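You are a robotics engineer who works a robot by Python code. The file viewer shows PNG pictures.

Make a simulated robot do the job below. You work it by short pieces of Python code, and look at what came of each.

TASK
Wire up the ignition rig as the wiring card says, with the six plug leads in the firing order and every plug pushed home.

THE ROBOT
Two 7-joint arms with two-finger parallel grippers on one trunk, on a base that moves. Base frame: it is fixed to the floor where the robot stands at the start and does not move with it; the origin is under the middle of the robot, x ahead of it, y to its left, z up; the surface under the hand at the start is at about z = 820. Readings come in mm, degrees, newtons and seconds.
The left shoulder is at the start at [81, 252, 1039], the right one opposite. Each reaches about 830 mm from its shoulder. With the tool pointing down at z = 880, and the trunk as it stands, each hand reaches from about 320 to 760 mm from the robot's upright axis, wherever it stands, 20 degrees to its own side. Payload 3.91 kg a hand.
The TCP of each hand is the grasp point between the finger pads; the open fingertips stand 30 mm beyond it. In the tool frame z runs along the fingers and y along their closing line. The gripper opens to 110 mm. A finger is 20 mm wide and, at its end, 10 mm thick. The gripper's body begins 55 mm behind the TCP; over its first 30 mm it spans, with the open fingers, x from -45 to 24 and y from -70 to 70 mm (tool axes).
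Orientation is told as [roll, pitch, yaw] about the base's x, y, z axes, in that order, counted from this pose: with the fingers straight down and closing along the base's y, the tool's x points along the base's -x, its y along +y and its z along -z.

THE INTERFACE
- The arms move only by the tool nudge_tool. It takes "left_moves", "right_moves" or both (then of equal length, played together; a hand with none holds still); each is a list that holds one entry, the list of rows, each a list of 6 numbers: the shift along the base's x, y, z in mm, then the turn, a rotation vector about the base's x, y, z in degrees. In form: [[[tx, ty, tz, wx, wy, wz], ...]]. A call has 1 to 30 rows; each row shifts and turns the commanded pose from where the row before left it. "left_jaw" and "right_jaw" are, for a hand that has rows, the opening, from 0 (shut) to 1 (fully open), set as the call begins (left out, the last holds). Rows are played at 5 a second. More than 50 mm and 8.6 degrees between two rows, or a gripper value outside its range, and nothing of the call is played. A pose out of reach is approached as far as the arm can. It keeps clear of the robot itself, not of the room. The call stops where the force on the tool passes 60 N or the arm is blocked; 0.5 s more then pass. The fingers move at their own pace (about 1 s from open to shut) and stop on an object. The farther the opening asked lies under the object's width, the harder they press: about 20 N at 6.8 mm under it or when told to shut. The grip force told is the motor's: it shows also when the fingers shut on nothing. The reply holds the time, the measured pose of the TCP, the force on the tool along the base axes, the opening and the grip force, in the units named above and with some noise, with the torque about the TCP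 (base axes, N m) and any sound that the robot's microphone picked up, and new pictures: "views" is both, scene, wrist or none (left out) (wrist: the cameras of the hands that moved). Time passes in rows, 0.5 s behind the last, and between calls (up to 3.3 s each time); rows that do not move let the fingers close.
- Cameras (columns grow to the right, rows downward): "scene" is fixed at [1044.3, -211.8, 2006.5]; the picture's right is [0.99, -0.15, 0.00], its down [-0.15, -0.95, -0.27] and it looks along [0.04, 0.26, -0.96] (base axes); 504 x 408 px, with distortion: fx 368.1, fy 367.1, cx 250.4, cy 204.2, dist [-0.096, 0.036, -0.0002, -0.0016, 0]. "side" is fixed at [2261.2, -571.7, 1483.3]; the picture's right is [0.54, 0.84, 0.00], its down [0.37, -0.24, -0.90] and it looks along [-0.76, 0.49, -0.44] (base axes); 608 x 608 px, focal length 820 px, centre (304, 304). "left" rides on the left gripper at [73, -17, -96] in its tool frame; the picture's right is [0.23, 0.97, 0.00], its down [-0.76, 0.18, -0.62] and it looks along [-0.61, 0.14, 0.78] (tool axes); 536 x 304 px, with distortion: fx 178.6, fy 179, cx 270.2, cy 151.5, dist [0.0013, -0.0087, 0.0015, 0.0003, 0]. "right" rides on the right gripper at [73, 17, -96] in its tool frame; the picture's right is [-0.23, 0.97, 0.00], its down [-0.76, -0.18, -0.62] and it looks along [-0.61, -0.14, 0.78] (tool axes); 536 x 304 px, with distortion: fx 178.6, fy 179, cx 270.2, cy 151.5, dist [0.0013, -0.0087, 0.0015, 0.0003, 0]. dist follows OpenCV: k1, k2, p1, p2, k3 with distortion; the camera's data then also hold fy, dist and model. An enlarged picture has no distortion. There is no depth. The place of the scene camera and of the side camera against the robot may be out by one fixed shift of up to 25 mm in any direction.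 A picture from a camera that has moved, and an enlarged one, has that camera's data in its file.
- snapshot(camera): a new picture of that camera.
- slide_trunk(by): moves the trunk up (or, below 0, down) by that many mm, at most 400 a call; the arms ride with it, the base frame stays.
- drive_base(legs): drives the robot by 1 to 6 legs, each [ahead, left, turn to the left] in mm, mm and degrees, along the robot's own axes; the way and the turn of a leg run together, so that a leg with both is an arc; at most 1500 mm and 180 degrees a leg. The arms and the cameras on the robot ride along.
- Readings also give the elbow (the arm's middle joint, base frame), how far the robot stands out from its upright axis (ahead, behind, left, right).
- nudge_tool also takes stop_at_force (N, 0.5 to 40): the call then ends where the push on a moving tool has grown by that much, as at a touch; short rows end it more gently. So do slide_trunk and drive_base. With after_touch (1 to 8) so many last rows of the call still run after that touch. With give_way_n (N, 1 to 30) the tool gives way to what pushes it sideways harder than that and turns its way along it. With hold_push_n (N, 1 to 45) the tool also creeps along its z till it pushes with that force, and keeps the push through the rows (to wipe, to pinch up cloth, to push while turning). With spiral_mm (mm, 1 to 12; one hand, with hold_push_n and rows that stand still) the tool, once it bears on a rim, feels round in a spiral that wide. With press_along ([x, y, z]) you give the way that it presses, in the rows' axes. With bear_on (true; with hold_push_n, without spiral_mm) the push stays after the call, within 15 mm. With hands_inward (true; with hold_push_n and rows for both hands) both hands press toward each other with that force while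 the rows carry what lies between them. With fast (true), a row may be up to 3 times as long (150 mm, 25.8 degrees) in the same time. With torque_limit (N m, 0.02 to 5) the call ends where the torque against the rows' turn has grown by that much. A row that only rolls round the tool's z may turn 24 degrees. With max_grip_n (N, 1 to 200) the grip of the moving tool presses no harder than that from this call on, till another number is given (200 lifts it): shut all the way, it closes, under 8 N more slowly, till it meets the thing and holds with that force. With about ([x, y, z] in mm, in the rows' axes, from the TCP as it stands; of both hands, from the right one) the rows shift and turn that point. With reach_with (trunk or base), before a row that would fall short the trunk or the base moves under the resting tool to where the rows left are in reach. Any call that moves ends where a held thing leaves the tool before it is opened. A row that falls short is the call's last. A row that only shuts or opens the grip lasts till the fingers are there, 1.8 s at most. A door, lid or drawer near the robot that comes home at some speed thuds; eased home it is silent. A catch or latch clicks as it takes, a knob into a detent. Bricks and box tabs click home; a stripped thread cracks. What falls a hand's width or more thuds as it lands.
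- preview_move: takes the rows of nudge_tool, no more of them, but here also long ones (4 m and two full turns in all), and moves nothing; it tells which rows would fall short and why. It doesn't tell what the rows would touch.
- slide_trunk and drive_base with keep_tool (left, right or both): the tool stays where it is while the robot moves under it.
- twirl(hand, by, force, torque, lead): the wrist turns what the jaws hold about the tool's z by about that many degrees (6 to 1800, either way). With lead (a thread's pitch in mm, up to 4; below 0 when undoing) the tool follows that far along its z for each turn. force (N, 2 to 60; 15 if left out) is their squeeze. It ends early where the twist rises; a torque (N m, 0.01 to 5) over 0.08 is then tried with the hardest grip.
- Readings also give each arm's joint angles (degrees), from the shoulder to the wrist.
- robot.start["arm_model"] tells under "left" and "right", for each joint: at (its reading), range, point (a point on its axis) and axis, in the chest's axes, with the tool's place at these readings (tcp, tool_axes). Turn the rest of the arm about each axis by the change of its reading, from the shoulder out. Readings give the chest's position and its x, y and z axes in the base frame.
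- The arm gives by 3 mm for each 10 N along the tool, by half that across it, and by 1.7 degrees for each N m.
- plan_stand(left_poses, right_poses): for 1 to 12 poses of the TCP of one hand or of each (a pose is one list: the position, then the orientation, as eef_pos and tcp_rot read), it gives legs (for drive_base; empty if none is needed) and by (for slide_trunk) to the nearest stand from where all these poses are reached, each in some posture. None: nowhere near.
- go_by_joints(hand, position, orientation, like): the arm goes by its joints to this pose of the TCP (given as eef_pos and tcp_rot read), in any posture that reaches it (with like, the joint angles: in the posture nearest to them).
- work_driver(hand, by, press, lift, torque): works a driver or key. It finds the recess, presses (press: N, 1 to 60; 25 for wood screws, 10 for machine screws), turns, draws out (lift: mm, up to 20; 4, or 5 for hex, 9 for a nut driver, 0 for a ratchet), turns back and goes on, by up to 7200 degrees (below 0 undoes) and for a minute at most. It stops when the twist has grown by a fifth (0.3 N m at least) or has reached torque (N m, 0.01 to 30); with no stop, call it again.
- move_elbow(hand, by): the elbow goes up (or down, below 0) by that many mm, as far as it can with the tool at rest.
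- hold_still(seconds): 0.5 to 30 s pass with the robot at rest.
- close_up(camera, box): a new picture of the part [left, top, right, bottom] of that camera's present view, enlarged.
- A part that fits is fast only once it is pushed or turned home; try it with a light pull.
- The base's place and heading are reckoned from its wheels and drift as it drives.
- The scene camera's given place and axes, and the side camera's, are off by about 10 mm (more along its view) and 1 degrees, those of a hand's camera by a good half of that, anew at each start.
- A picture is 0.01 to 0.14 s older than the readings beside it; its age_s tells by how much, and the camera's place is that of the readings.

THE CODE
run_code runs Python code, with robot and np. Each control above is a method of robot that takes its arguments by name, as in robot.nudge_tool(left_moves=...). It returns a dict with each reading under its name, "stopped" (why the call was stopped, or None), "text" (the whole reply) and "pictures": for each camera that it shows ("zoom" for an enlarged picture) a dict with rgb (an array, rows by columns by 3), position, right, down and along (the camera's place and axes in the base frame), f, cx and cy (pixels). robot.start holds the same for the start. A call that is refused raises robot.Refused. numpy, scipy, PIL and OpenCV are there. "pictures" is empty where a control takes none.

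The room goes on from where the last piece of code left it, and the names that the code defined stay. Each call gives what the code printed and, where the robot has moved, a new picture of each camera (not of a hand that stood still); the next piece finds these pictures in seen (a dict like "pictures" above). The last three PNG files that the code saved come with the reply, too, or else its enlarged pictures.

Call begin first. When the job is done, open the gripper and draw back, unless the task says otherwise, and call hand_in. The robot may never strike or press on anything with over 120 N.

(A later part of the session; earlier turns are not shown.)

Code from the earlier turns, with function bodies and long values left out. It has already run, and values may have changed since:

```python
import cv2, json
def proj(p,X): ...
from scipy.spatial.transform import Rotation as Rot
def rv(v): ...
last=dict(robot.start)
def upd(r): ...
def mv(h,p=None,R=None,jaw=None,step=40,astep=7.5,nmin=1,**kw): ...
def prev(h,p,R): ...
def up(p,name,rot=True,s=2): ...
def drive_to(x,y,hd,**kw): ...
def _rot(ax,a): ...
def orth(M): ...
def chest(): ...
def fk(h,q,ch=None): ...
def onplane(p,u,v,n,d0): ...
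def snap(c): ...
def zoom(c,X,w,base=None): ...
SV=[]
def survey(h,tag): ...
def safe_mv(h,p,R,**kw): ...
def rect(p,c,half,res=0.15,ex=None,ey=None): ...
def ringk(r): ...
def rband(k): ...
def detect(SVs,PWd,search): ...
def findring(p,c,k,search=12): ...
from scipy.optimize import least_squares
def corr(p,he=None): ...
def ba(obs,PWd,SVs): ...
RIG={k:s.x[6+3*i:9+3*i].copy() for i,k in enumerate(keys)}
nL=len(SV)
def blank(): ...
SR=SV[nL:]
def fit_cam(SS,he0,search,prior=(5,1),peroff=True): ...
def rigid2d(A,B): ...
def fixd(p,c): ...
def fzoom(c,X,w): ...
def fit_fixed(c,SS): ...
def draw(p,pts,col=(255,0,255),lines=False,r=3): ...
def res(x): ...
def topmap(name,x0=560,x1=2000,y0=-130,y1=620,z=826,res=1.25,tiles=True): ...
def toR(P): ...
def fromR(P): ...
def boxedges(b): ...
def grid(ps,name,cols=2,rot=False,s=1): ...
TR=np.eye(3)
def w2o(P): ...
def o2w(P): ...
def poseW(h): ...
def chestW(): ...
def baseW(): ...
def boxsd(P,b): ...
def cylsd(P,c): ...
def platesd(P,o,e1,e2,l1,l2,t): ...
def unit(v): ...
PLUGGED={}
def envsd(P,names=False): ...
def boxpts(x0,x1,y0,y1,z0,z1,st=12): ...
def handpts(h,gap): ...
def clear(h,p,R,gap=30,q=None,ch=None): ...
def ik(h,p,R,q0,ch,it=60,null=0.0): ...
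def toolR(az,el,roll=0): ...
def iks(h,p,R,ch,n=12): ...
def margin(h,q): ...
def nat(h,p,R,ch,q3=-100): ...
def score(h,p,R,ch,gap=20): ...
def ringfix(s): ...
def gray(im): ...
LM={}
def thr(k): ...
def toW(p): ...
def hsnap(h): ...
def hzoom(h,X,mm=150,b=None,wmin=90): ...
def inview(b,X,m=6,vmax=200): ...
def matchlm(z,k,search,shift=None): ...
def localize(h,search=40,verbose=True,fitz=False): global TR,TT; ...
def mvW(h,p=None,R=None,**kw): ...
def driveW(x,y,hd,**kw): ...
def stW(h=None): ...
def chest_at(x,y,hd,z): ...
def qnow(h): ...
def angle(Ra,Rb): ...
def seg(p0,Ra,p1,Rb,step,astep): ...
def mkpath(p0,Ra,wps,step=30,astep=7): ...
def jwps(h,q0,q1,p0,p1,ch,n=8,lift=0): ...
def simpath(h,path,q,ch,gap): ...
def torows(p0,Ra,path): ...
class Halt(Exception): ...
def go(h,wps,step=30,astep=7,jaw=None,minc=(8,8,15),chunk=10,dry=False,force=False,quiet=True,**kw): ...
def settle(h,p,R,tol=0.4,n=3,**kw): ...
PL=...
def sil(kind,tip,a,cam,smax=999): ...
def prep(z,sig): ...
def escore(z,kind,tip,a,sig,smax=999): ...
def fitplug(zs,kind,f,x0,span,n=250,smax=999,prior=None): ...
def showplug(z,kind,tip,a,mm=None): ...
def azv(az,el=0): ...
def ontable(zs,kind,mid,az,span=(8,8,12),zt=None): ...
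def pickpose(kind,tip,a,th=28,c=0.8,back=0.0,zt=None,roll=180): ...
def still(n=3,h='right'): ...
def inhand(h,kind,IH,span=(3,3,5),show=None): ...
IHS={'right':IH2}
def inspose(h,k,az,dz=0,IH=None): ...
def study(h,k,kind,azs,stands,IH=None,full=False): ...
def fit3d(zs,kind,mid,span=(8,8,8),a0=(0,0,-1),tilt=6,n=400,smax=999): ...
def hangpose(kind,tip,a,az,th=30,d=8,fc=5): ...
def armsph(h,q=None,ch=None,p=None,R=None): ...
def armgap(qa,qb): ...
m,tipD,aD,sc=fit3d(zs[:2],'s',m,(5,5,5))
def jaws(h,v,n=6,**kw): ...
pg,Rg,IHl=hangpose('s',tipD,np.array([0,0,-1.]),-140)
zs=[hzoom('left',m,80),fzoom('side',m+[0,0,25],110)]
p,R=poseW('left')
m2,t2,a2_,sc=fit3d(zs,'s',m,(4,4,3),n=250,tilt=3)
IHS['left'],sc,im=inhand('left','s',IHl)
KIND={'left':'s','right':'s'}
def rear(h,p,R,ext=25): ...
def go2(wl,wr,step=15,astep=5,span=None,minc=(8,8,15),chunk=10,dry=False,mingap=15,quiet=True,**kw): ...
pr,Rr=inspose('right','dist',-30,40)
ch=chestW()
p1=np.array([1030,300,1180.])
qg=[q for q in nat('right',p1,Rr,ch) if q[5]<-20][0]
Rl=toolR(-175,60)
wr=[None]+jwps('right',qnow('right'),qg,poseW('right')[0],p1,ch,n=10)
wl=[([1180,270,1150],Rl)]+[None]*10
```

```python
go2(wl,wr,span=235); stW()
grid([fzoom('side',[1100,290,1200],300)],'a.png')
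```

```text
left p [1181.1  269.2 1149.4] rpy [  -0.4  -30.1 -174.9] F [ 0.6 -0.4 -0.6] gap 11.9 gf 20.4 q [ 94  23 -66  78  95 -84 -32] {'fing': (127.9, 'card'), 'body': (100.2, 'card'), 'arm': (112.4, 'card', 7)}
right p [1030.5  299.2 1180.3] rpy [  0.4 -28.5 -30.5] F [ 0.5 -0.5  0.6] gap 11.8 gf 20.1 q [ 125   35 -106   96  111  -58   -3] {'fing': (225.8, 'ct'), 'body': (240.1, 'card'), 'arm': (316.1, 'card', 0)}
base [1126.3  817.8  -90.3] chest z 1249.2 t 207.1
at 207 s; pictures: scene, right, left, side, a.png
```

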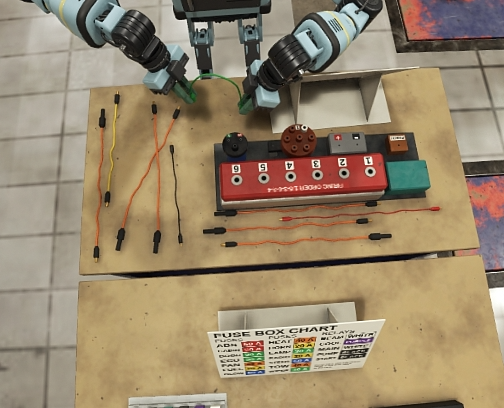

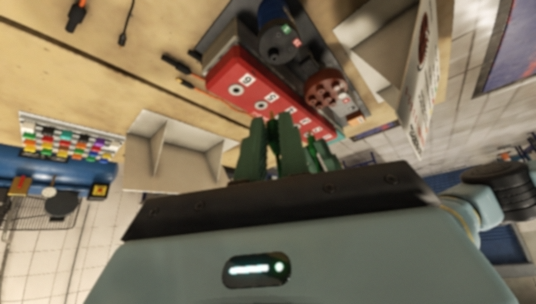

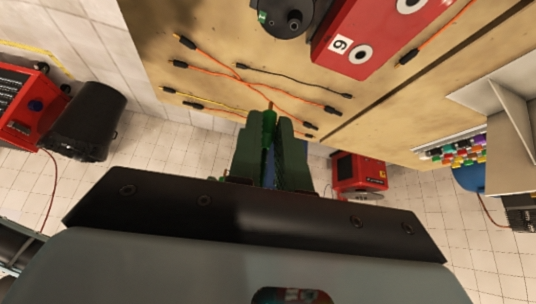

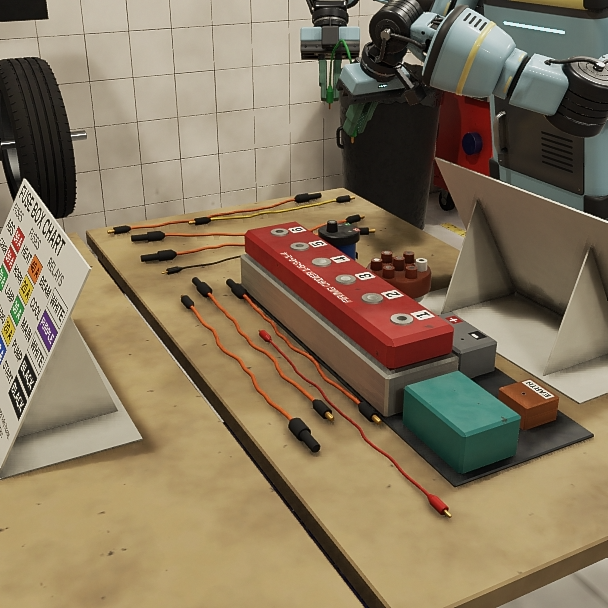

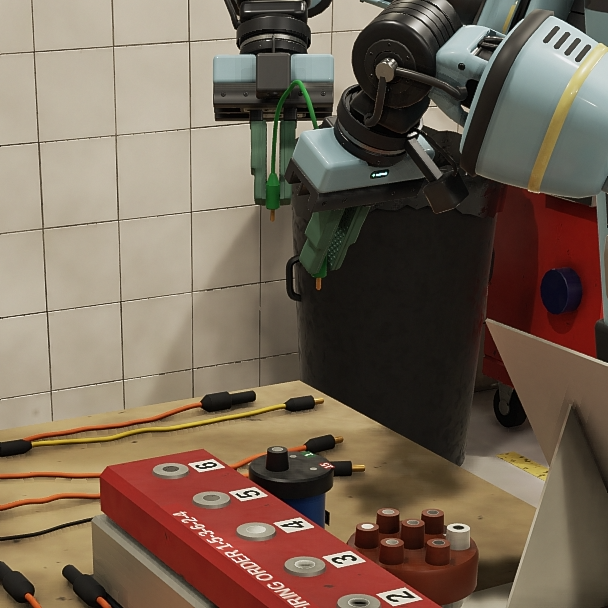

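```python
IHS['right'],sc,im=inhand('right','s',IHS['right']); print(IHS['right'],sc)
IHS['right']=(np.array([5.1,-0.6,48.35]),unit([0.465,0,0.885]))
pr,Rr=inspose('right','dist',-30,0); Rl=toolR(-185,60)
go2([([1290,210,1130],Rl),([1385,205,1080],Rl),([1385,210,1020],Rl)],[([1130,250,1130],Rr),(pr+[-8,0,110],Rr),(pr+[0,0,12],Rr)],span=200,minc=(4,10,20),quiet=False)
stW()
def sockview(h,k,mm=70):
    z=hzoom(h,RIG[k]+[0,0,8],mm); X,sc=findring(z,RIG[k],k,6); return z,X,sc
z,X,sc=sockview('right','dist'); print(X-RIG['dist'],sc)
zl=hzoom('left',RIG['dist']+[0,0,10],90)
grid([z,zl,fzoom('scene',RIG['dist'],84),fzoom('side',RIG['dist']+[0,0,40],102)['rgb'][100:508]],'a.png')
```

```text
(array([ 4.5 , -0.73, 49.24]), array([ 0.47, -0.01,  0.88])) 0.6534333964242821
plan2 26 ik True {'left': [86, 31, -65, 48, 98, -88, -80], 'right': [100, -4, -115, 61, 100, -40, 4]} lim 19 {'fing': (11.7, 'cap', 'right', 25), 'body': (25.6, 'cap', 'right', 25), 'arm': (35.6, 'card', 4, 'left', 25)} gap (99, 0, 0, 0) span 140 every row is in reach
left p [1383.6  209.6 1020.2] rpy [ -0.1 -29.9 175. ] F [ 0.   0.5 -0.3] gap 11.9 gf 19.6 q [ 85  30 -63  48  97 -89 -80] {'fing': (44.7, 'red'), 'body': (60.9, 'red'), 'arm': (35.1, 'card', 4)}
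right p [1242.   269.4  944.4] rpy [  0.2 -27.7 -30.2] F [-0.6 -0.3  0.3] gap 11.8 gf 20.3 q [  99   -4 -114   61   98  -41    4] {'fing': (12.0, 'cap'), 'body': (24.6, 'cap'), 'arm': (68.6, 'card', 1)}
base [1126.2  817.8  -90.3] chest z 1249.7 t 213.9
[-2.53  1.13  0.  ] 7.169962406158447
at 214 s; pictures: scene, right, left, side, a.png
```

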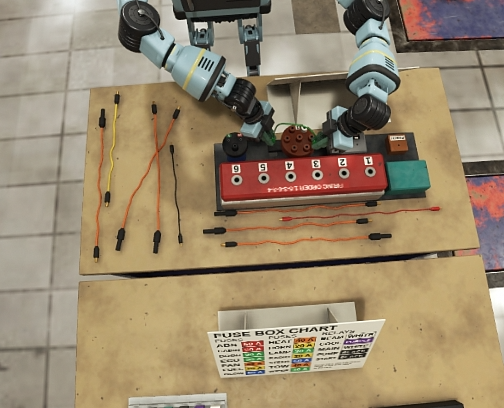

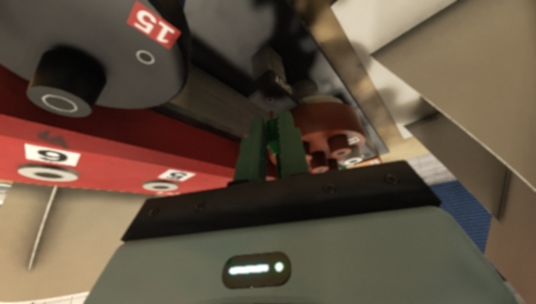

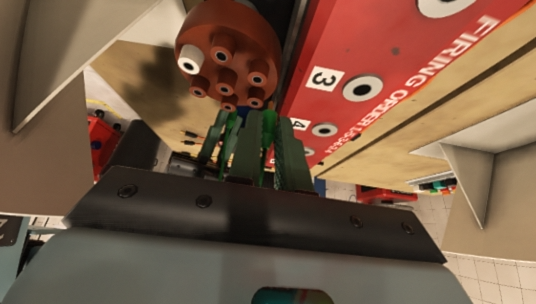

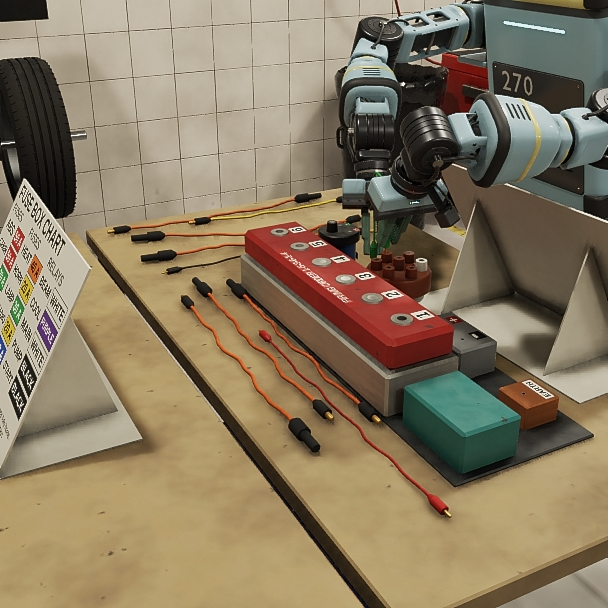

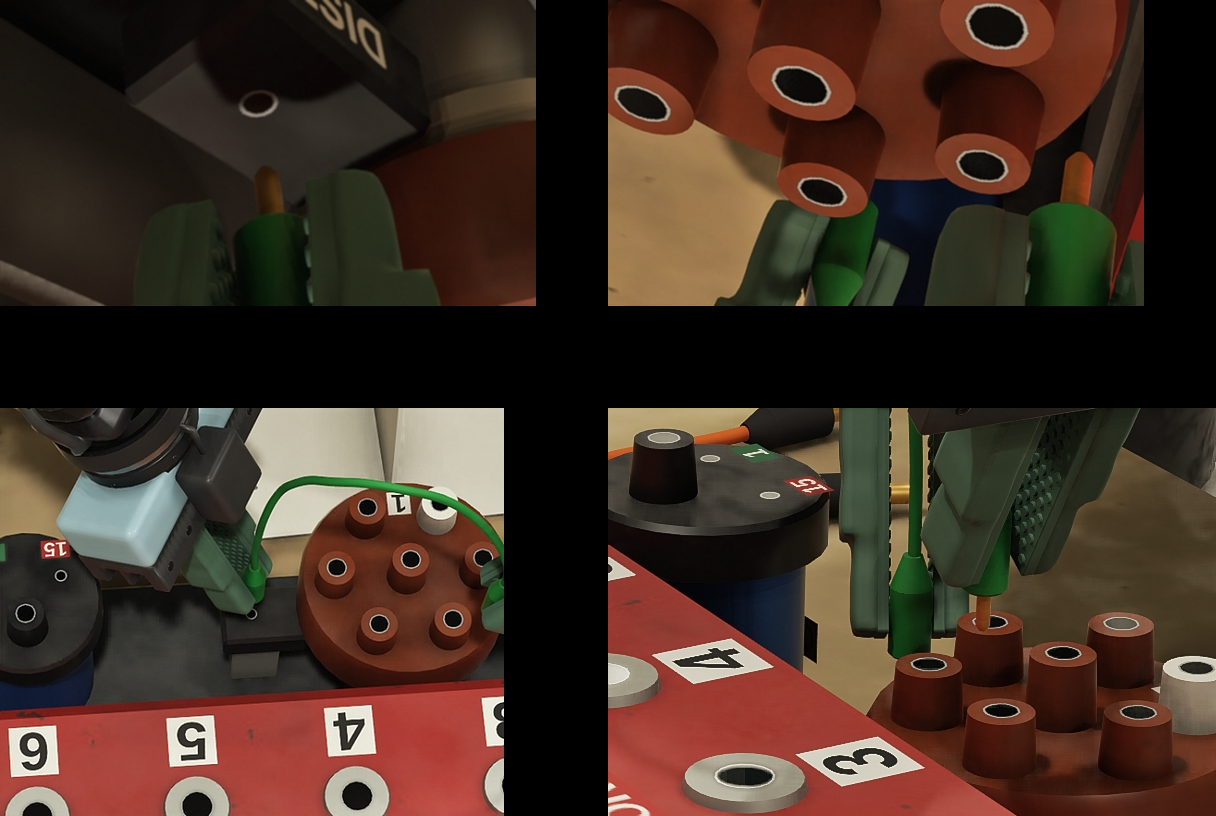

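```python
DONE=set()
def camfix(h,k,zk=None,verbose=True,search=6):
    """where socket k is in the hand's own (uncorrected) frame, from all rings and labels in view"""
    b=hsnap(h); O=[]; zs=[]
    cand=[(kk,RIG[kk],'r') for kk in RIG if kk not in DONE]+[(kk,v[0],'l') for kk,v in LM.items()]
    cand=[c for c in cand if inview(b,c[1],5,175) and np.linalg.norm(c[1]-b['position'])<420 and (b['position'][2]-c[1][2])/np.linalg.norm(c[1]-b['position'])>0.22]
    cand.sort(key=lambda c:np.linalg.norm(c[1]-RIG[k]))
    for kk,c,ty in cand[:16]:
        z=zk if (kk==k and zk is not None) else next((z for z in zs if rect(z,c,search+12,3.)[1].all()),None)
        if z is None: z=hzoom(h,c,110,b); zs.append(z)
        X,sc=findring(z,c,kk,search) if ty=='r' else matchlm(z,kk,search)
        if sc>(thr(kk) if ty=='r' else 0.75): O.append((kk,c,unit(X-z['position'])))
    o=b['position']
    def res(x):
        out=[]
        for kk,c,d in O:
            v=rv(x[3:])@(c-RIG[k])+RIG[k]+x[:3]-o; out.append(np.cross(v,d)/(0.1 if kk==k else 0.3))
        out.append(x[:3]/4); out.append(x[3:]/0.3); return np.concatenate(out)
    s=least_squares(res,np.zeros(6),loss='soft_l1')
    if verbose: print('camfix',h,[x[0] for x in O],np.round(s.x,2),'res %.2f'%(np.median(abs(s.fun[:-6]))*0.3 if O else 0))
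    return RIG[k]+s.x[:3],any(x[0]==k for x in O)
def tipW(h):
    p,R=poseW(h); return p+R@IHS[h][0]
def down(h,mm,f=4,st=0.8,d=(0,0,-1)):
    n=int(np.ceil(mm/st)); v=TR@np.array(d,float)*mm/n
    r=upd(robot.nudge_tool(**{h+'_moves':[[[float(v[0]),float(v[1]),float(v[2]),0,0,0]]*n]},stop_at_force=f)); return r
def extra(r): 
    ks=('clock','left_','right_','trunk','robot x','stands','chest','left joints','right joints')
    return ' | '.join(l for l in r['text'].split('\n') if not l.startswith(ks))
h='right'; Xs,ok=camfix(h,'dist',z); p,R=poseW(h)
settle(h,p+(Xs+[0,0,3]-tipW(h)),Rr,tol=0.3)
z=hzoom(h,RIG['dist']+[0,0,6],60); Xs,ok=camfix(h,'dist',z); print('tip-socket',tipW(h)-Xs)
IHn,sc,im=inhand(h,'s',IHS[h]); print(IHn)
z.pop('ov',None); draw(z,[Xs,tipW(h)],r=2); grid([z['ov']],'a.png',s=1.5)
```

```text
camfix right ['dist', 't4', 'tc', 'c15', 'Lc15', 't1', 'ct', 'L6'] [-1.89  0.65 -0.73  0.    0.13  0.09] res 0.04
camfix right ['dist', 't4', 'c15', 'Lc15', 'ct', 'L6'] [-2.93  0.42 -0.32  0.06  0.11  0.03] res 0.04
tip-socket [ 0.75 -0.03  1.62]
(array([ 5.62, -2.18, 47.65]), array([ 0.49, -0.02,  0.87]))
at 216 s; pictures: scene, right, side, a.png
```

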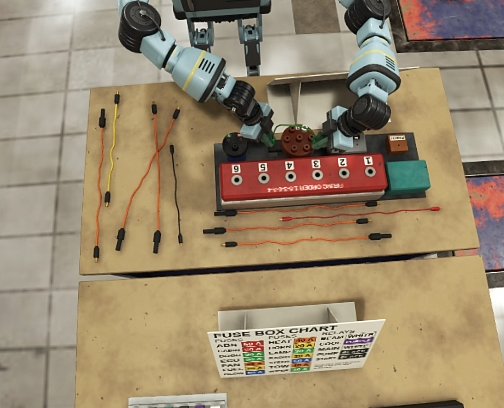

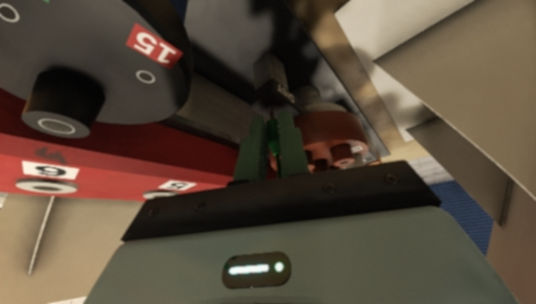

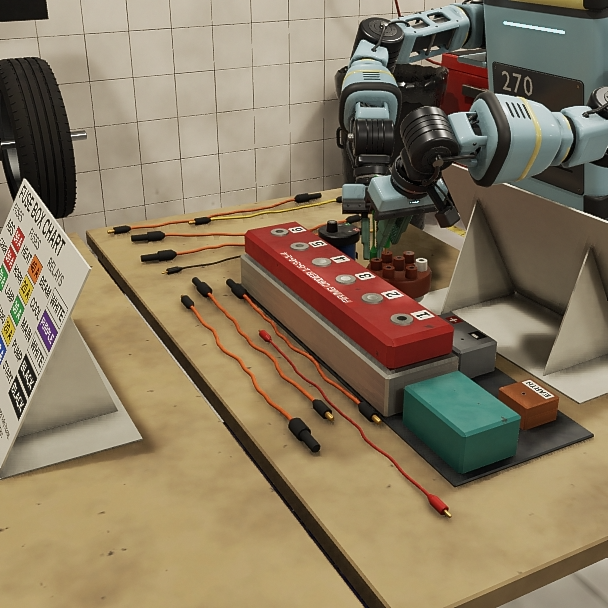

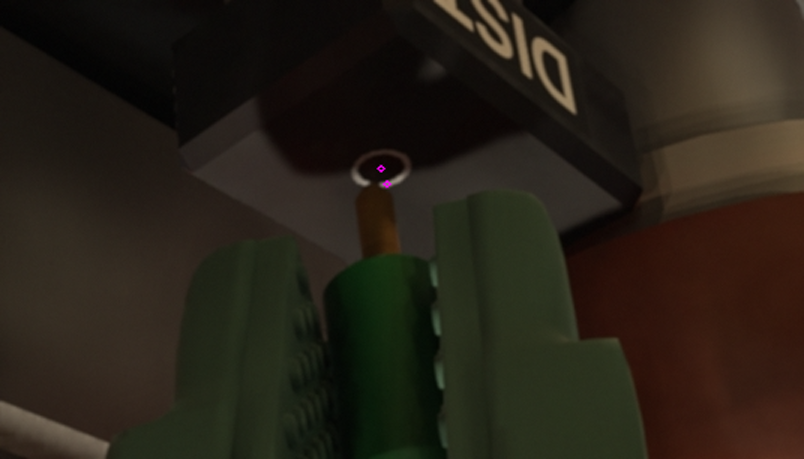

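```python
MOUNT={}
for hh,SS in (('left',SV[:nL]),('right',SR)):
    ts=[];Rs_=[]
    for s in SS:
        p,R=s['tcps'][-1]; c=corr(s); ts.append(R.T@(c['position']-p)); Rs_.append(R.T@np.stack([c['right'],c['down'],c['along']],1))
    MOUNT[hh]=(np.median(ts,0),orth(np.mean(Rs_,0))); print(hh,MOUNT[hh][0],np.std(ts,0))
def toolof(z):
    t,Rm=MOUNT[z['cam']]; R=orth(np.stack([z['right'],z['down'],z['along']],1))@Rm.T; return z['position']-R@t,R
print('last',poseW(h)[0],'pic',toolof(z)[0],'now',toolof(hsnap(h))[0])
for i in range(3):
    upd(robot.hold_still(seconds=0.5)); print(poseW(h)[0],toolof(hsnap(h))[0],last['clock'])
p,R=poseW(h)
upd(robot.nudge_tool(right_moves=[[[0,0,3,0,0,0]]])); print(poseW(h)[0]-p,toolof(hsnap(h))[0]-p)
for i in range(3):
    upd(robot.hold_still(seconds=0.5)); print(poseW(h)[0]-p,toolof(hsnap(h))[0]-p,last['clock'])
blank()
```

```text
left [ 71.35 -18.13 -98.38] [0.99 1.03 0.7 ]
right [  77.01   14.92 -107.29] [0.42 0.73 1.25]
last [1240.06  270.54  935.5 ] pic [1238.49  270.64  935.48] now [1238.49  270.64  935.48]
[1240.26  270.64  935.6 ] [1238.62  270.79  935.58] 216.2
[1240.36  270.74  935.5 ] [1238.73  270.9   935.57] 216.7
[1240.36  270.74  935.5 ] [1238.83  270.91  935.57] 217.2
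[ 0.7 -0.   2.6] [-0.71  0.14  1.54]
[ 0.6 -0.   2.6] [-0.71  0.15  1.53] 218.3
[ 0.6 -0.   2.5] [-0.81  0.05  1.53] 218.8
[ 0.6 -0.   2.5] [-0.81  0.15  1.43] 219.3
at 219 s; pictures: scene, side, z.png
```

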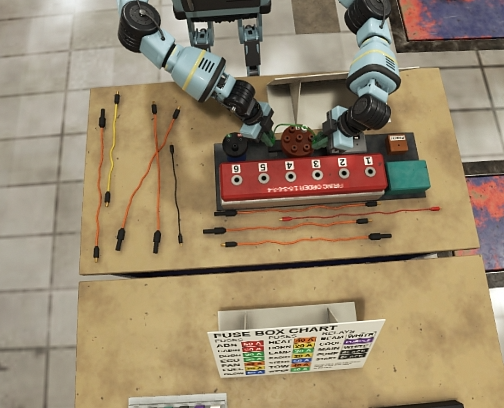

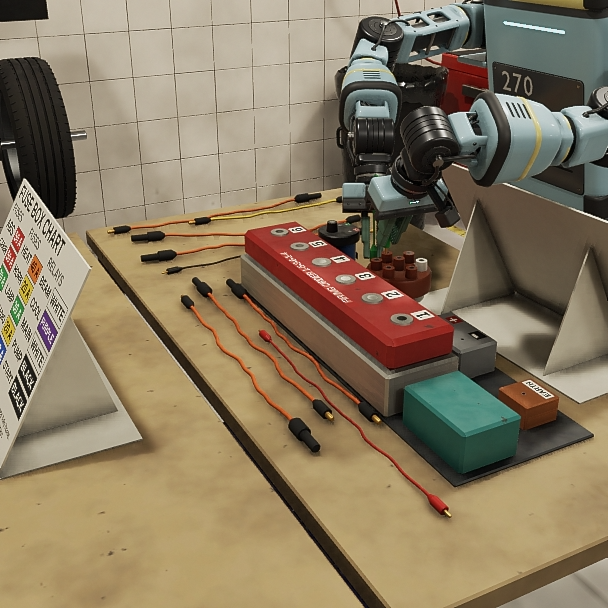

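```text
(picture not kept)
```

```python
MOUNT['left']=(np.array([71.8,-17.0,-96.5]),MOUNT['left'][1])
def poseT(h): return toolof(hsnap(h))
def tipW(h):
    p,R=poseT(h); return p+R@IHS[h][0]
def inhand(h,kind,IH,span=(3,3,4),z=None,ysp=1.5):
    p,R=poseT(h) if z is None else toolof(z); t0,a0=IH; g=PL[kind]; m0=t0-a0*(g['lp']+g['lb']*0.6); an0=np.degrees(np.arctan2(a0[0],a0[2]))
    if z is None: z=hzoom(h,p+R@(t0-a0*(g['lp']+5)),{'s':70,'h':85,'b':120}[kind])
    def ft(x):
        a=unit([np.sin(np.radians(x[2])),np.radians(x[4]),np.cos(np.radians(x[2]))]); return np.array([x[0],x[3],x[1]])+a*(g['lp']+g['lb']*0.6),a
    def f(x):
        t,a=ft(x); return p+R@t,R@a
    x,sc=fitplug([z],kind,f,[m0[0],m0[2],an0,m0[1],np.degrees(a0[1])],[span[0],span[1],span[2],ysp,1.0],smax=g['lp']+g['lb']*0.5,prior=[1.5,1.5,2,1.5,0.8],n=150)
    return ft(x),sc,showplug(z,kind,*f(x))
def servo(h,pt,R=None,local=None,tol=0.3,n=6,**kw):
    """bring the tool point 'local' to pt, by the picture pose"""
    local=np.zeros(3) if local is None else local
    for i in range(n):
        p0,Ra=poseT(h); Rb=Ra if R is None else R; p1=pt-Rb@local
        if np.linalg.norm(p0+Ra@local-pt)<tol and angle(Ra,Rb)<0.6: break
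        if angle(Ra,Rb)<0.4: Rb=Ra; p1=pt-Rb@local
        r=upd(robot.nudge_tool(**{h+'_moves':[torows(p0,Ra,mkpath(p0,Ra,[(p1,Rb)],10,4))]},**kw))
        if r['stopped']: print('STOPPED',r['stopped']); raise Halt('stopped')
    p0,Ra=poseT(h); return p0+Ra@local-pt
ims=[]
for hh in('right','left'):
    IHn,sc,im=inhand(hh,'s',(IHS[hh][0]*[1,0,1]+[0,-1,0],IHS[hh][1])); print(hh,IHn,sc); ims.append(im); globals()['IHn_'+hh]=IHn
IHS['right']=(IHn_right[0],IHS['right'][1])
Xs,ok=camfix(h,'dist'); print(servo(h,Xs+[0,0,1.5],Rr,IHS[h][0]))
ims.append(hzoom(h,Xs+[0,0,6],60))
r=down(h,7,4); print(extra(r),r['right_force'],tipW(h)-Xs)
ims.append(hzoom(h,Xs+[0,0,6],60))
grid(ims,'a.png')
```

```text
right (array([ 4.03, -1.46, 48.24]), array([ 0.47, -0.01,  0.88])) 0.5314605007406386
left (array([11.76,  0.53, 50.72]), array([0.5 , 0.  , 0.86])) 0.7126972365794436
camfix right ['dist', 'c15', 'Lc15', 'ct', 'L6'] [-2.19  0.41 -1.35  0.13  0.09 -0.01] res 0.02
[1.09 0.22 0.26]
stopped in row 6 (right hand): the force on the tool changed by as much as was asked; the commanded pose now lies on the row's line, as far along as the tool got [0.2, 0.5, -0.1] [ 0.9   2.29 -2.14]
at 224 s; pictures: scene, right, side, a.png
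```

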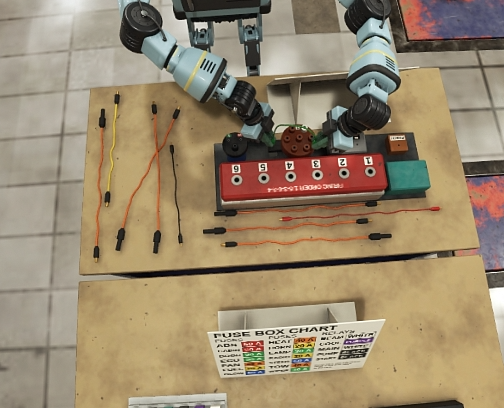

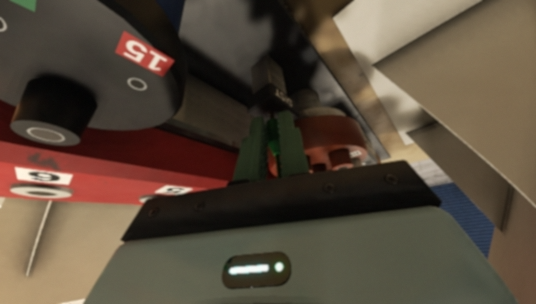

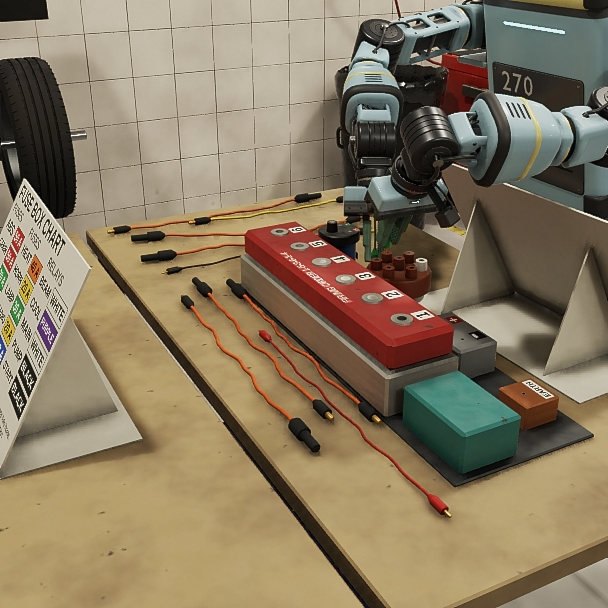

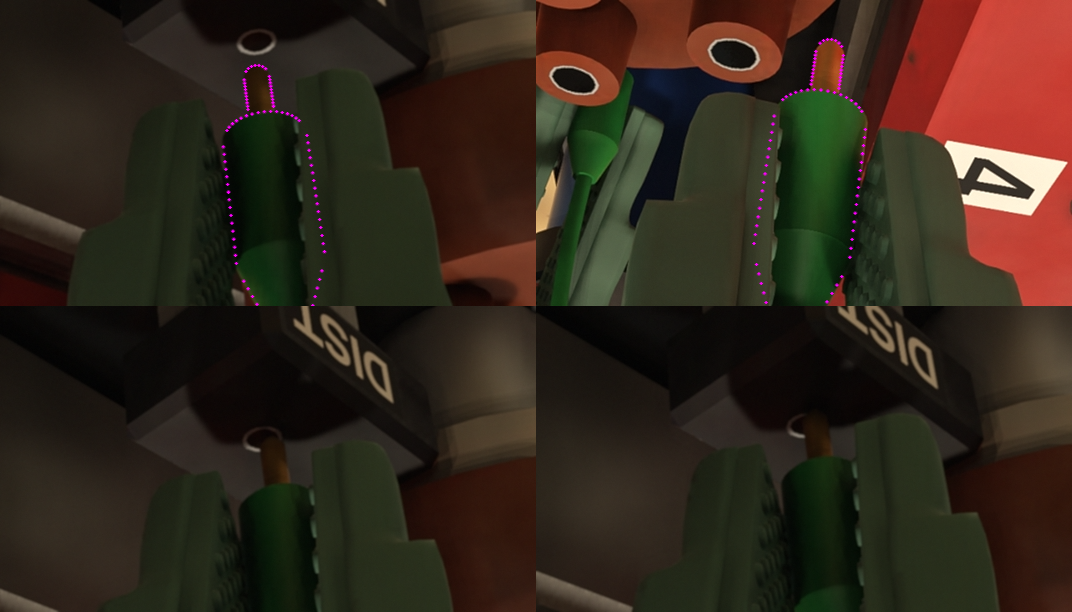

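```python
def bright(im,g=0.55):
    im=(im['rgb'] if isinstance(im,dict) else im).astype(float); m=np.percentile(im,99.5); return (np.clip(im/m,0,1)**g*255).astype(np.uint8)
z=hzoom(h,Xs+[0,0,4],30,wmin=50); stW(h); print(poseT(h)[0],tipW(h)-Xs)
zs=fzoom('scene',RIG['dist'],40)
grid([bright(z),bright(zs)],'a.png')
```

```text
right p [1241.   271.9  931.1] rpy [ -0.1 -27.6 -29.9] F [ 0.2  0.5 -0.1] gap 11.8 gf 19.9 q [  99   -4 -116   61   99  -39    4] {'fing': (10.9, 'distb'), 'body': (20.6, 'cap'), 'arm': (65.4, 'card', 1)}
base [1126.2  817.8  -90.3] chest z 1248.1 t 224.0
[1240.93  273.94  930.25] [ 0.9   2.29 -2.14]
at 224 s; pictures: a.png
```

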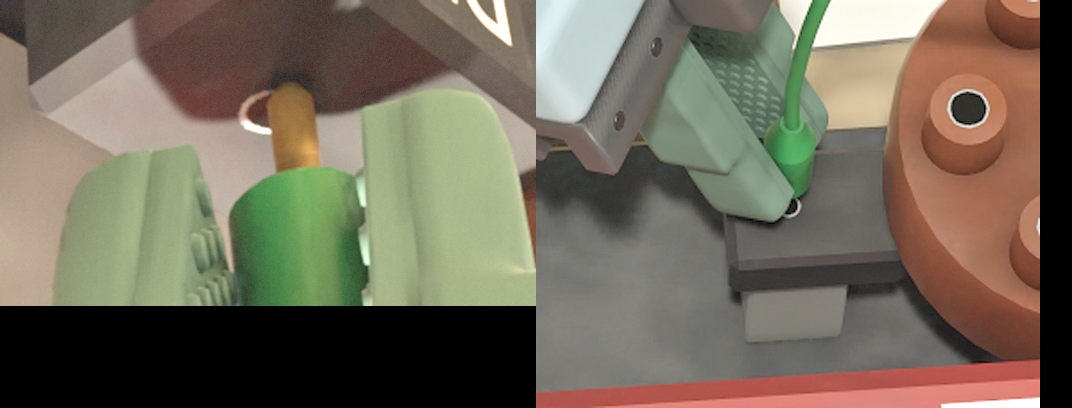

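```python
def shifted(z,d):
    q=dict(z); q['position']=z['position']+d; q.pop('ov',None); return q
Xs,ok=camfix(h,'dist'); z=hzoom(h,Xs+[0,0,14],55,wmin=50)
Xr,sc=findring(zs,RIG['dist'],'dist',3); print('scene ring',Xr-RIG['dist'],sc)
zz=[shifted(z,RIG['dist']-Xs),zs]
m,t,a,sc=fit3d(zz,'s',RIG['dist']+[-2,3,24],(5,5,2),n=400,tilt=3); print(t-RIG['dist'],a,sc)
p,R=toolof(zz[0]); print('in hand',R.T@(t-p),R.T@a)
grid([bright(showplug(q,'s',t,a)) for q in zz],'a.png')
```

```text
camfix right ['c15', 'Lc15', 'ct'] [-2.16  1.52 -0.94 -0.02 -0.01  0.  ] res 0.01
scene ring [ 0.48 -0.56  0.  ] 2.176558017730713
[-0.5   2.15 -0.97] [ 0.01 -0.03 -1.  ] 0.39506158685391857
in hand [ 4.78 -1.29 46.06] [ 0.44 -0.02  0.9 ]
at 224 s; pictures: a.png
```

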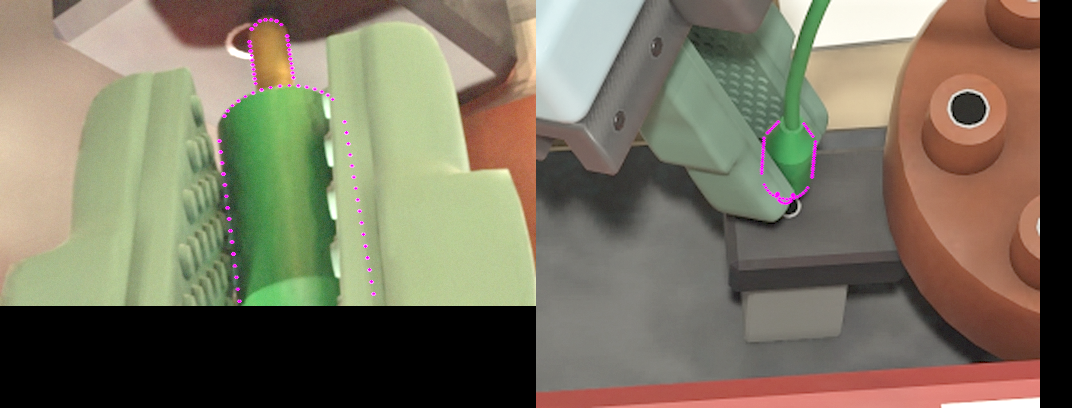

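```python
IHS['right']=(R.T@(t-p),IHS['right'][1])
def servo(h,pt,R=None,local=None,tol=0.35,n=6,gain=(1,0.8,0.7,0.6,0.6,0.6,.6,.6),log=False,**kw):
    local=np.zeros(3) if local is None else local
    for i in range(n):
        p0,Ra=poseT(h); Rb=Ra if (R is None or angle(Ra,R)<0.7) else R; e=pt-(p0+Ra@local)
        if log: print('   e',e)
        if np.linalg.norm(e[:2])<tol and abs(e[2])<2*tol and Rb is Ra: break
        p1=p0+Ra@local+e*gain[i]-Rb@local
        r=upd(robot.nudge_tool(**{h+'_moves':[torows(p0,Ra,mkpath(p0,Ra,[(p1,Rb)],6,3))+[[0.]*6]]},**kw))
        if r['stopped']: print('STOPPED',r['stopped']); raise Halt('stopped')
    p0,Ra=poseT(h); return p0+Ra@local-pt
print(servo(h,Xs+[0,0,1.0],None,IHS[h][0],log=True))
ims=[bright(hzoom(h,Xs+[0,0,6],45,wmin=50))]
def press(h,f,n=15,spiral=None,**kw):
    a=dict(hold_push_n=f,press_along=[0,0,-1.]); a.update(kw)
    if spiral: a['spiral_mm']=spiral
    return upd(robot.nudge_tool(**{h+'_moves':[[[0.]*6]*n]},**a))
r=press(h,12,n=15,spiral=4); print(extra(r),r['right_force'],tipW(h)-Xs)
ims.append(bright(hzoom(h,Xs+[0,0,6],45,wmin=50))); grid(ims,'a.png')
```

```text
e [ 0.5  -2.15  1.97]
   e [-0.74  1.31 -1.25]
   e [-0.89  1.05 -1.22]
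   e [ 1.22 -0.83  1.24]
   e [-0.47 -0.11  0.29]
   e [-1.15  1.45 -0.11]
[-1.51  0.28 -0.72]
the right tool went since the first touch: [-0.1, -0.8, -11.9] | heard: snap | stopped in row 15 (right hand): it sank and bears again, or is held from two sides; the commanded pose is now the measured one [1.4, -1.1, -0.6] [  0.96  -1.52 -10.34]
at 232 s; pictures: scene, right, side, a.png
```

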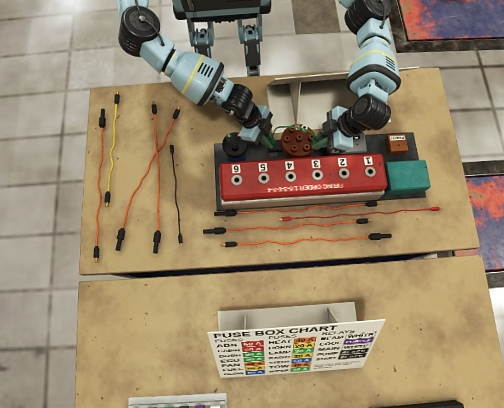

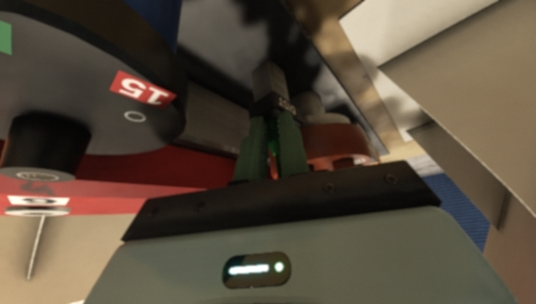

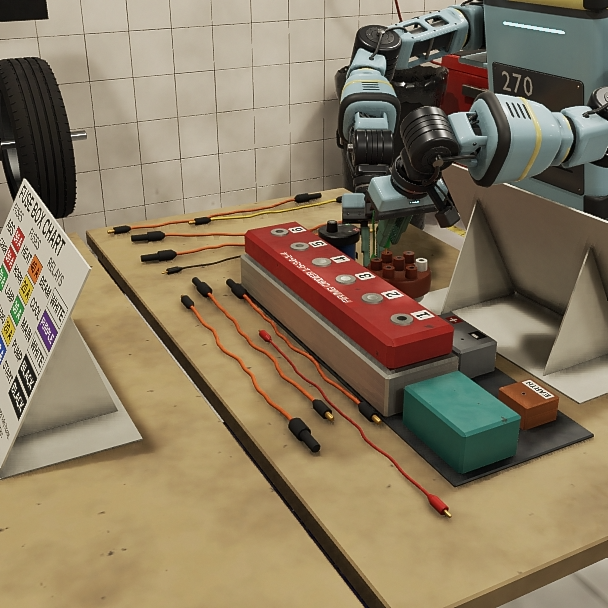

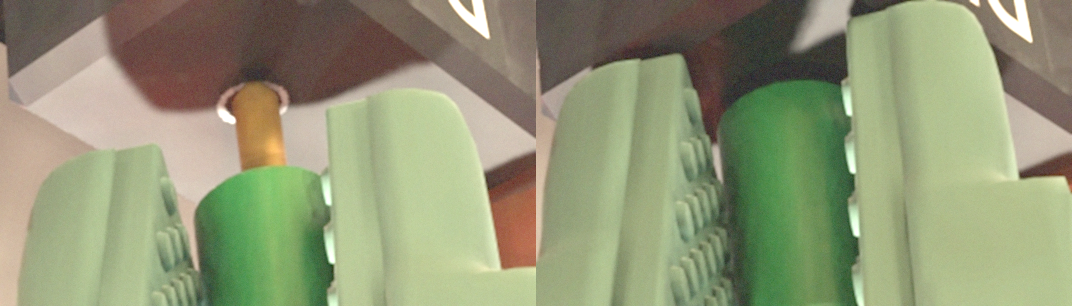

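```python
def pull(h,f=3.5,mm=4):
    z0=poseT(h)[0][2]; r=down(h,mm,f,st=0.4,d=(0,0,1)); print('pull',bool(r['stopped']),'rose %.1f'%(poseT(h)[0][2]-z0),r[h+'_force'],[l for l in r['text'].split('\n') if 'heard' in l]); return bool(r['stopped'])
z0=poseT(h)[0][2]
r=press(h,12,n=8); print(extra(r),r['right_force'],poseT(h)[0][2]-z0)
pull(h)
r=press(h,10,n=8); print(extra(r),r['right_force'],poseT(h)[0][2]-z0)
grid([bright(hzoom(h,Xs+[0,0,6],45,wmin=50))],'a.png')
```

```text
[-2.2, 2.2, 11.3] -1.2092338689354847
pull True rose -0.1 [0.1, -0.2, -1.6] []
 [-0.8, 1.2, 10.1] -1.3685962924805608
at 237 s; pictures: scene, side, a.png
```

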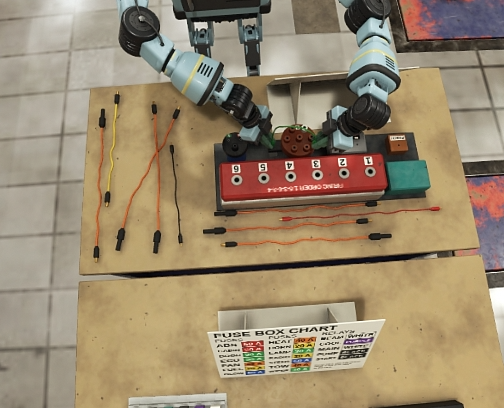

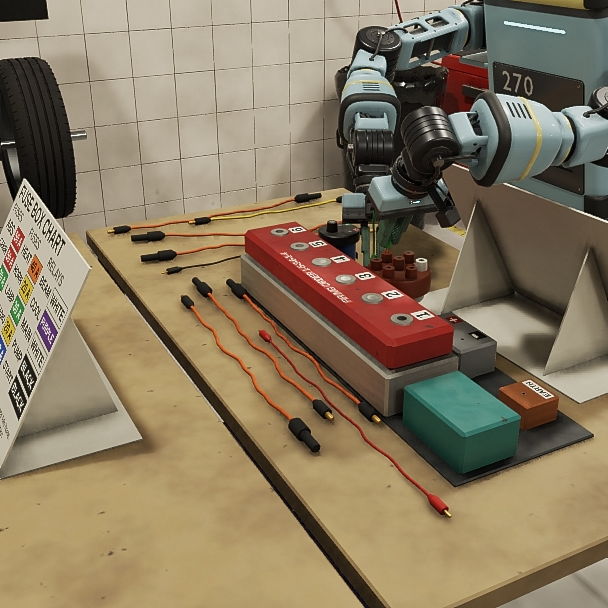

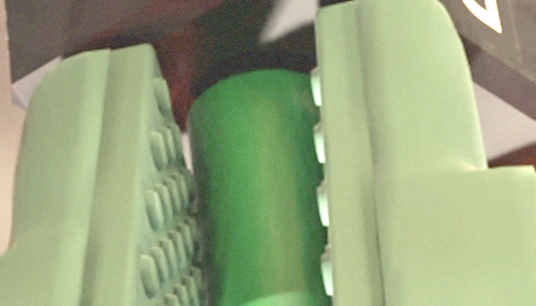

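```python
def pull(h,f=4.0,mx=9):
    z0=poseT(h)[0][2]; out=[]; ok=False
    for i in range(mx):
        r=upd(robot.nudge_tool(**{h+'_moves':[[[0,0,0.9,0,0,0]]+[[0.]*6]*3]})); fz=r[h+'_force'][2]; dz=poseT(h)[0][2]-z0; out.append((round(fz,1),round(float(dz),1)))
        if 'heard' in r['text']: print(extra(r))
        if fz<-f: ok=True; break
        if dz>3.5: break
    print('pull',ok,out); return ok
def release(h,k,back=45,gap=None):
    g=PL[KIND[h]]; gap=gap or 2*g['rb']+9
    jaws(h,gap/110,n=4); DONE.add(k)
    p,R=poseW(h); go(h,[(p-R[:,2]*back,None)],step=8,minc=(-3,3,10))
    PLUGGED[k]=(g['rb'],g['lb']+g['lc'])
ok=pull(h)
r=press(h,8,n=6); print(extra(r),r['right_force'],poseT(h)[0][2]-z0)
if ok:
    upd(robot.nudge_tool(right_moves=[[[0,0,1.2,0,0,0]]]))
    release(h,'dist'); stW()
    grid([bright(hzoom(h,RIG['dist']+[0,0,15],70)),fzoom('scene',RIG['dist'],84)],'a.png')
```

```text
pull True [(7.7, 0.1), (6.0, 0.2), (4.1, 0.2), (3.1, 0.2), (0.7, -0.1), (-0.8, -0.0), (-2.9, 0.0), (-7.4, 0.7)]
 [-1.7, 4.1, 6.8] -1.3488027157239912
left p [1384.4  209.3 1020.5] rpy [ -0.1 -29.9 175.1] F [ 0.4 -0.2  0.1] gap 11.9 gf 20.4 q [ 86  31 -65  48  99 -88 -80] {'fing': (44.9, 'red'), 'body': (61.2, 'red'), 'arm': (35.6, 'card', 4)}
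right p [1220.9  283.2  955.1] rpy [  0.4 -30.6 -29.8] F [-0.6 -0.3  0.6] gap 21.8 gf 0.1 q [ 101    3 -114   72   92  -37   10] {'fing': (19.6, 'Pdist'), 'body': (30.7, 'coil'), 'arm': (79.4, 'card', 0)}
base [1126.2  817.8  -90.3] chest z 1248.5 t 248.7
at 249 s; pictures: scene, right, side, a.png
```

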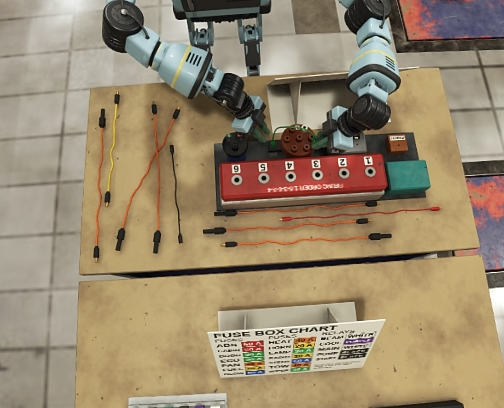

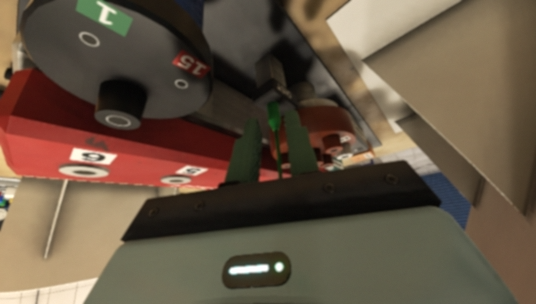

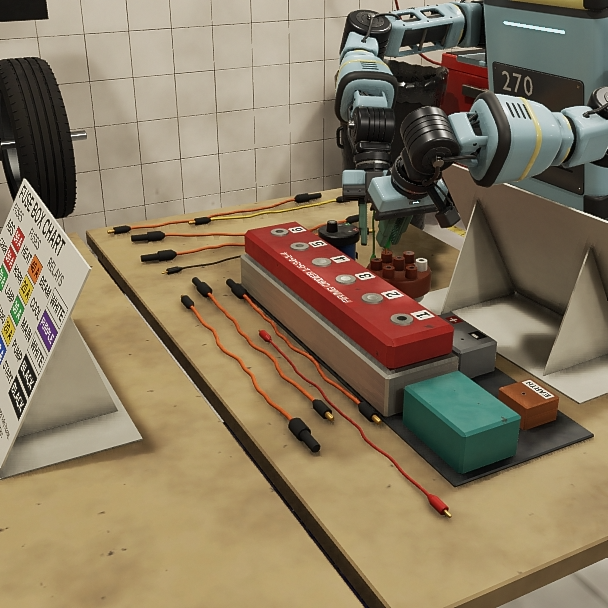

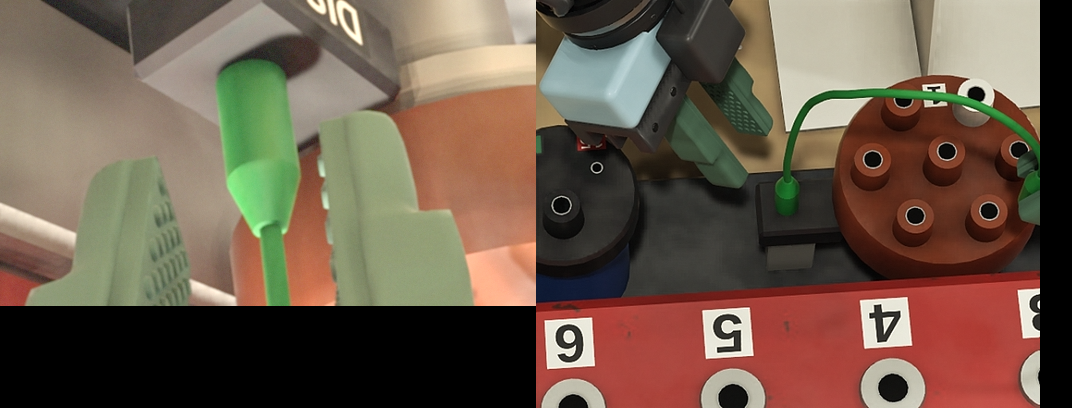

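```python
def seat(zs,k,kind):
    g=PL[kind]; f=lambda x:(RIG[k]+[x[0],x[1],-g['lp']+x[2]],np.array([0,0,-1.]))
    def c(x):
        return -np.mean([escore2(z,kind,*f(x)) for z in zs])
    dz=np.arange(-3,12,0.25); v=[c([0,0,d]) for d in dz]; d=dz[int(np.argmin(v))]
    return d,-min(v),[showplug(z,kind,*f([0,0,d])) for z in zs]
def escore2(z,kind,tip,a):
    g=PL[kind]; P,N=sil(kind,tip,a,z['position']); s=(tip-P)@a; k=(s>g['lp']-0.1)&(abs(N@a)>0.1)
    P,N=P[k],N[k]; uv=proj(z,P); d=proj(z,P+N*0.5)-uv; d/=np.linalg.norm(d,axis=1)[:,None]+1e-9
    gx,gy=prep(z,max(1,0.4*z['f']/((tip-z['position'])@z['along']))); m=uv.astype(np.float32)[None]
    ax=cv2.remap(gx,m[...,0],m[...,1],cv2.INTER_LINEAR)[0]; ay=cv2.remap(gy,m[...,0],m[...,1],cv2.INTER_LINEAR)[0]
    return float(np.mean(np.tanh(np.linalg.norm(ax*d[:,:1]+ay*d[:,1:],axis=1)/1.2)))
Xs,_=camfix('right','dist'); d,sc,ims=seat([shifted(hzoom('right',Xs+[0,0,15],70),RIG['dist']-Xs)],'dist','s'); print('stands proud by',d,sc)
p,R=poseW('right'); go('right',[(p+[-30,18,70],None),([1000,350,1150],None),([820,400,1200],toolR(-60,60))],step=25)
IHS['left']=(np.array([11.3,0.3,50.3]),unit([0.5,0,0.865]))
pl,Rl=inspose('left','c1',-92,0)
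wl=[([1335,262,1085],toolR(-170,60)),([1255,285,1110],toolR(-135,60)),([1175,300,1090],toolR(-100,60)),(pl+[0,0,50],Rl),(pl+[0,0,6],Rl)]
for w in wl: print(np.linalg.norm(rear('left',np.array(w[0],float),w[1],0)-RIG['dist']-[0,0,33]),end=' ')
go('left',wl,step=12,astep=4,minc=(5,12,15),quiet=False); stW('left')
Xs,ok=camfix('left','c1'); print(tipW('left')-Xs)
grid([bright(ims[0]),bright(hzoom('left',Xs+[0,0,6],60))],'a.png')
```

```text
camfix right ['t6', 't4', 'c15', 'Lc15', 't1', 'L5', 't5', 'ct', 'c1', 'L6', 'w6'] [-2.18 -0.02 -0.67  0.12  0.14 -0.  ] res 0.05
stands proud by 0.5 0.5825374733983136
170.3152765459241 184.53981125694847 185.98108460684495 173.56227940638047 151.53618357225042 plan left 38 ik True [ 82  11 -82  89  42 -85  75] lim 25 q6 75 {'fing': (18.5, 'ct', 37), 'body': (33.5, 'card', 12), 'arm': (19.4, 'card', 3, 37)} every row is in reach
left p [1118.3  289.   985.5] rpy [  0.1 -30.1 -92.3] F [-0.4  0.  -0.2] gap 11.9 gf 19.9 q [ 82  11 -82  89  42 -85  74] {'fing': (18.8, 'ct'), 'body': (40.5, 'ct'), 'arm': (19.4, 'card', 3)}
base [1126.2  817.8  -90.3] chest z 1249.8 t 263.9
camfix left ['c1', 'c15', 'Lc15', 'L5', 't2', 't4', 't6', 'L4', 'tc', 'Lt', 't1'] [-0.65  1.37 -0.04  0.03  0.16  0.09] res 0.04
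[-1.03 -1.34  7.14]
at 264 s; pictures: scene, right, left, side, a.png
```

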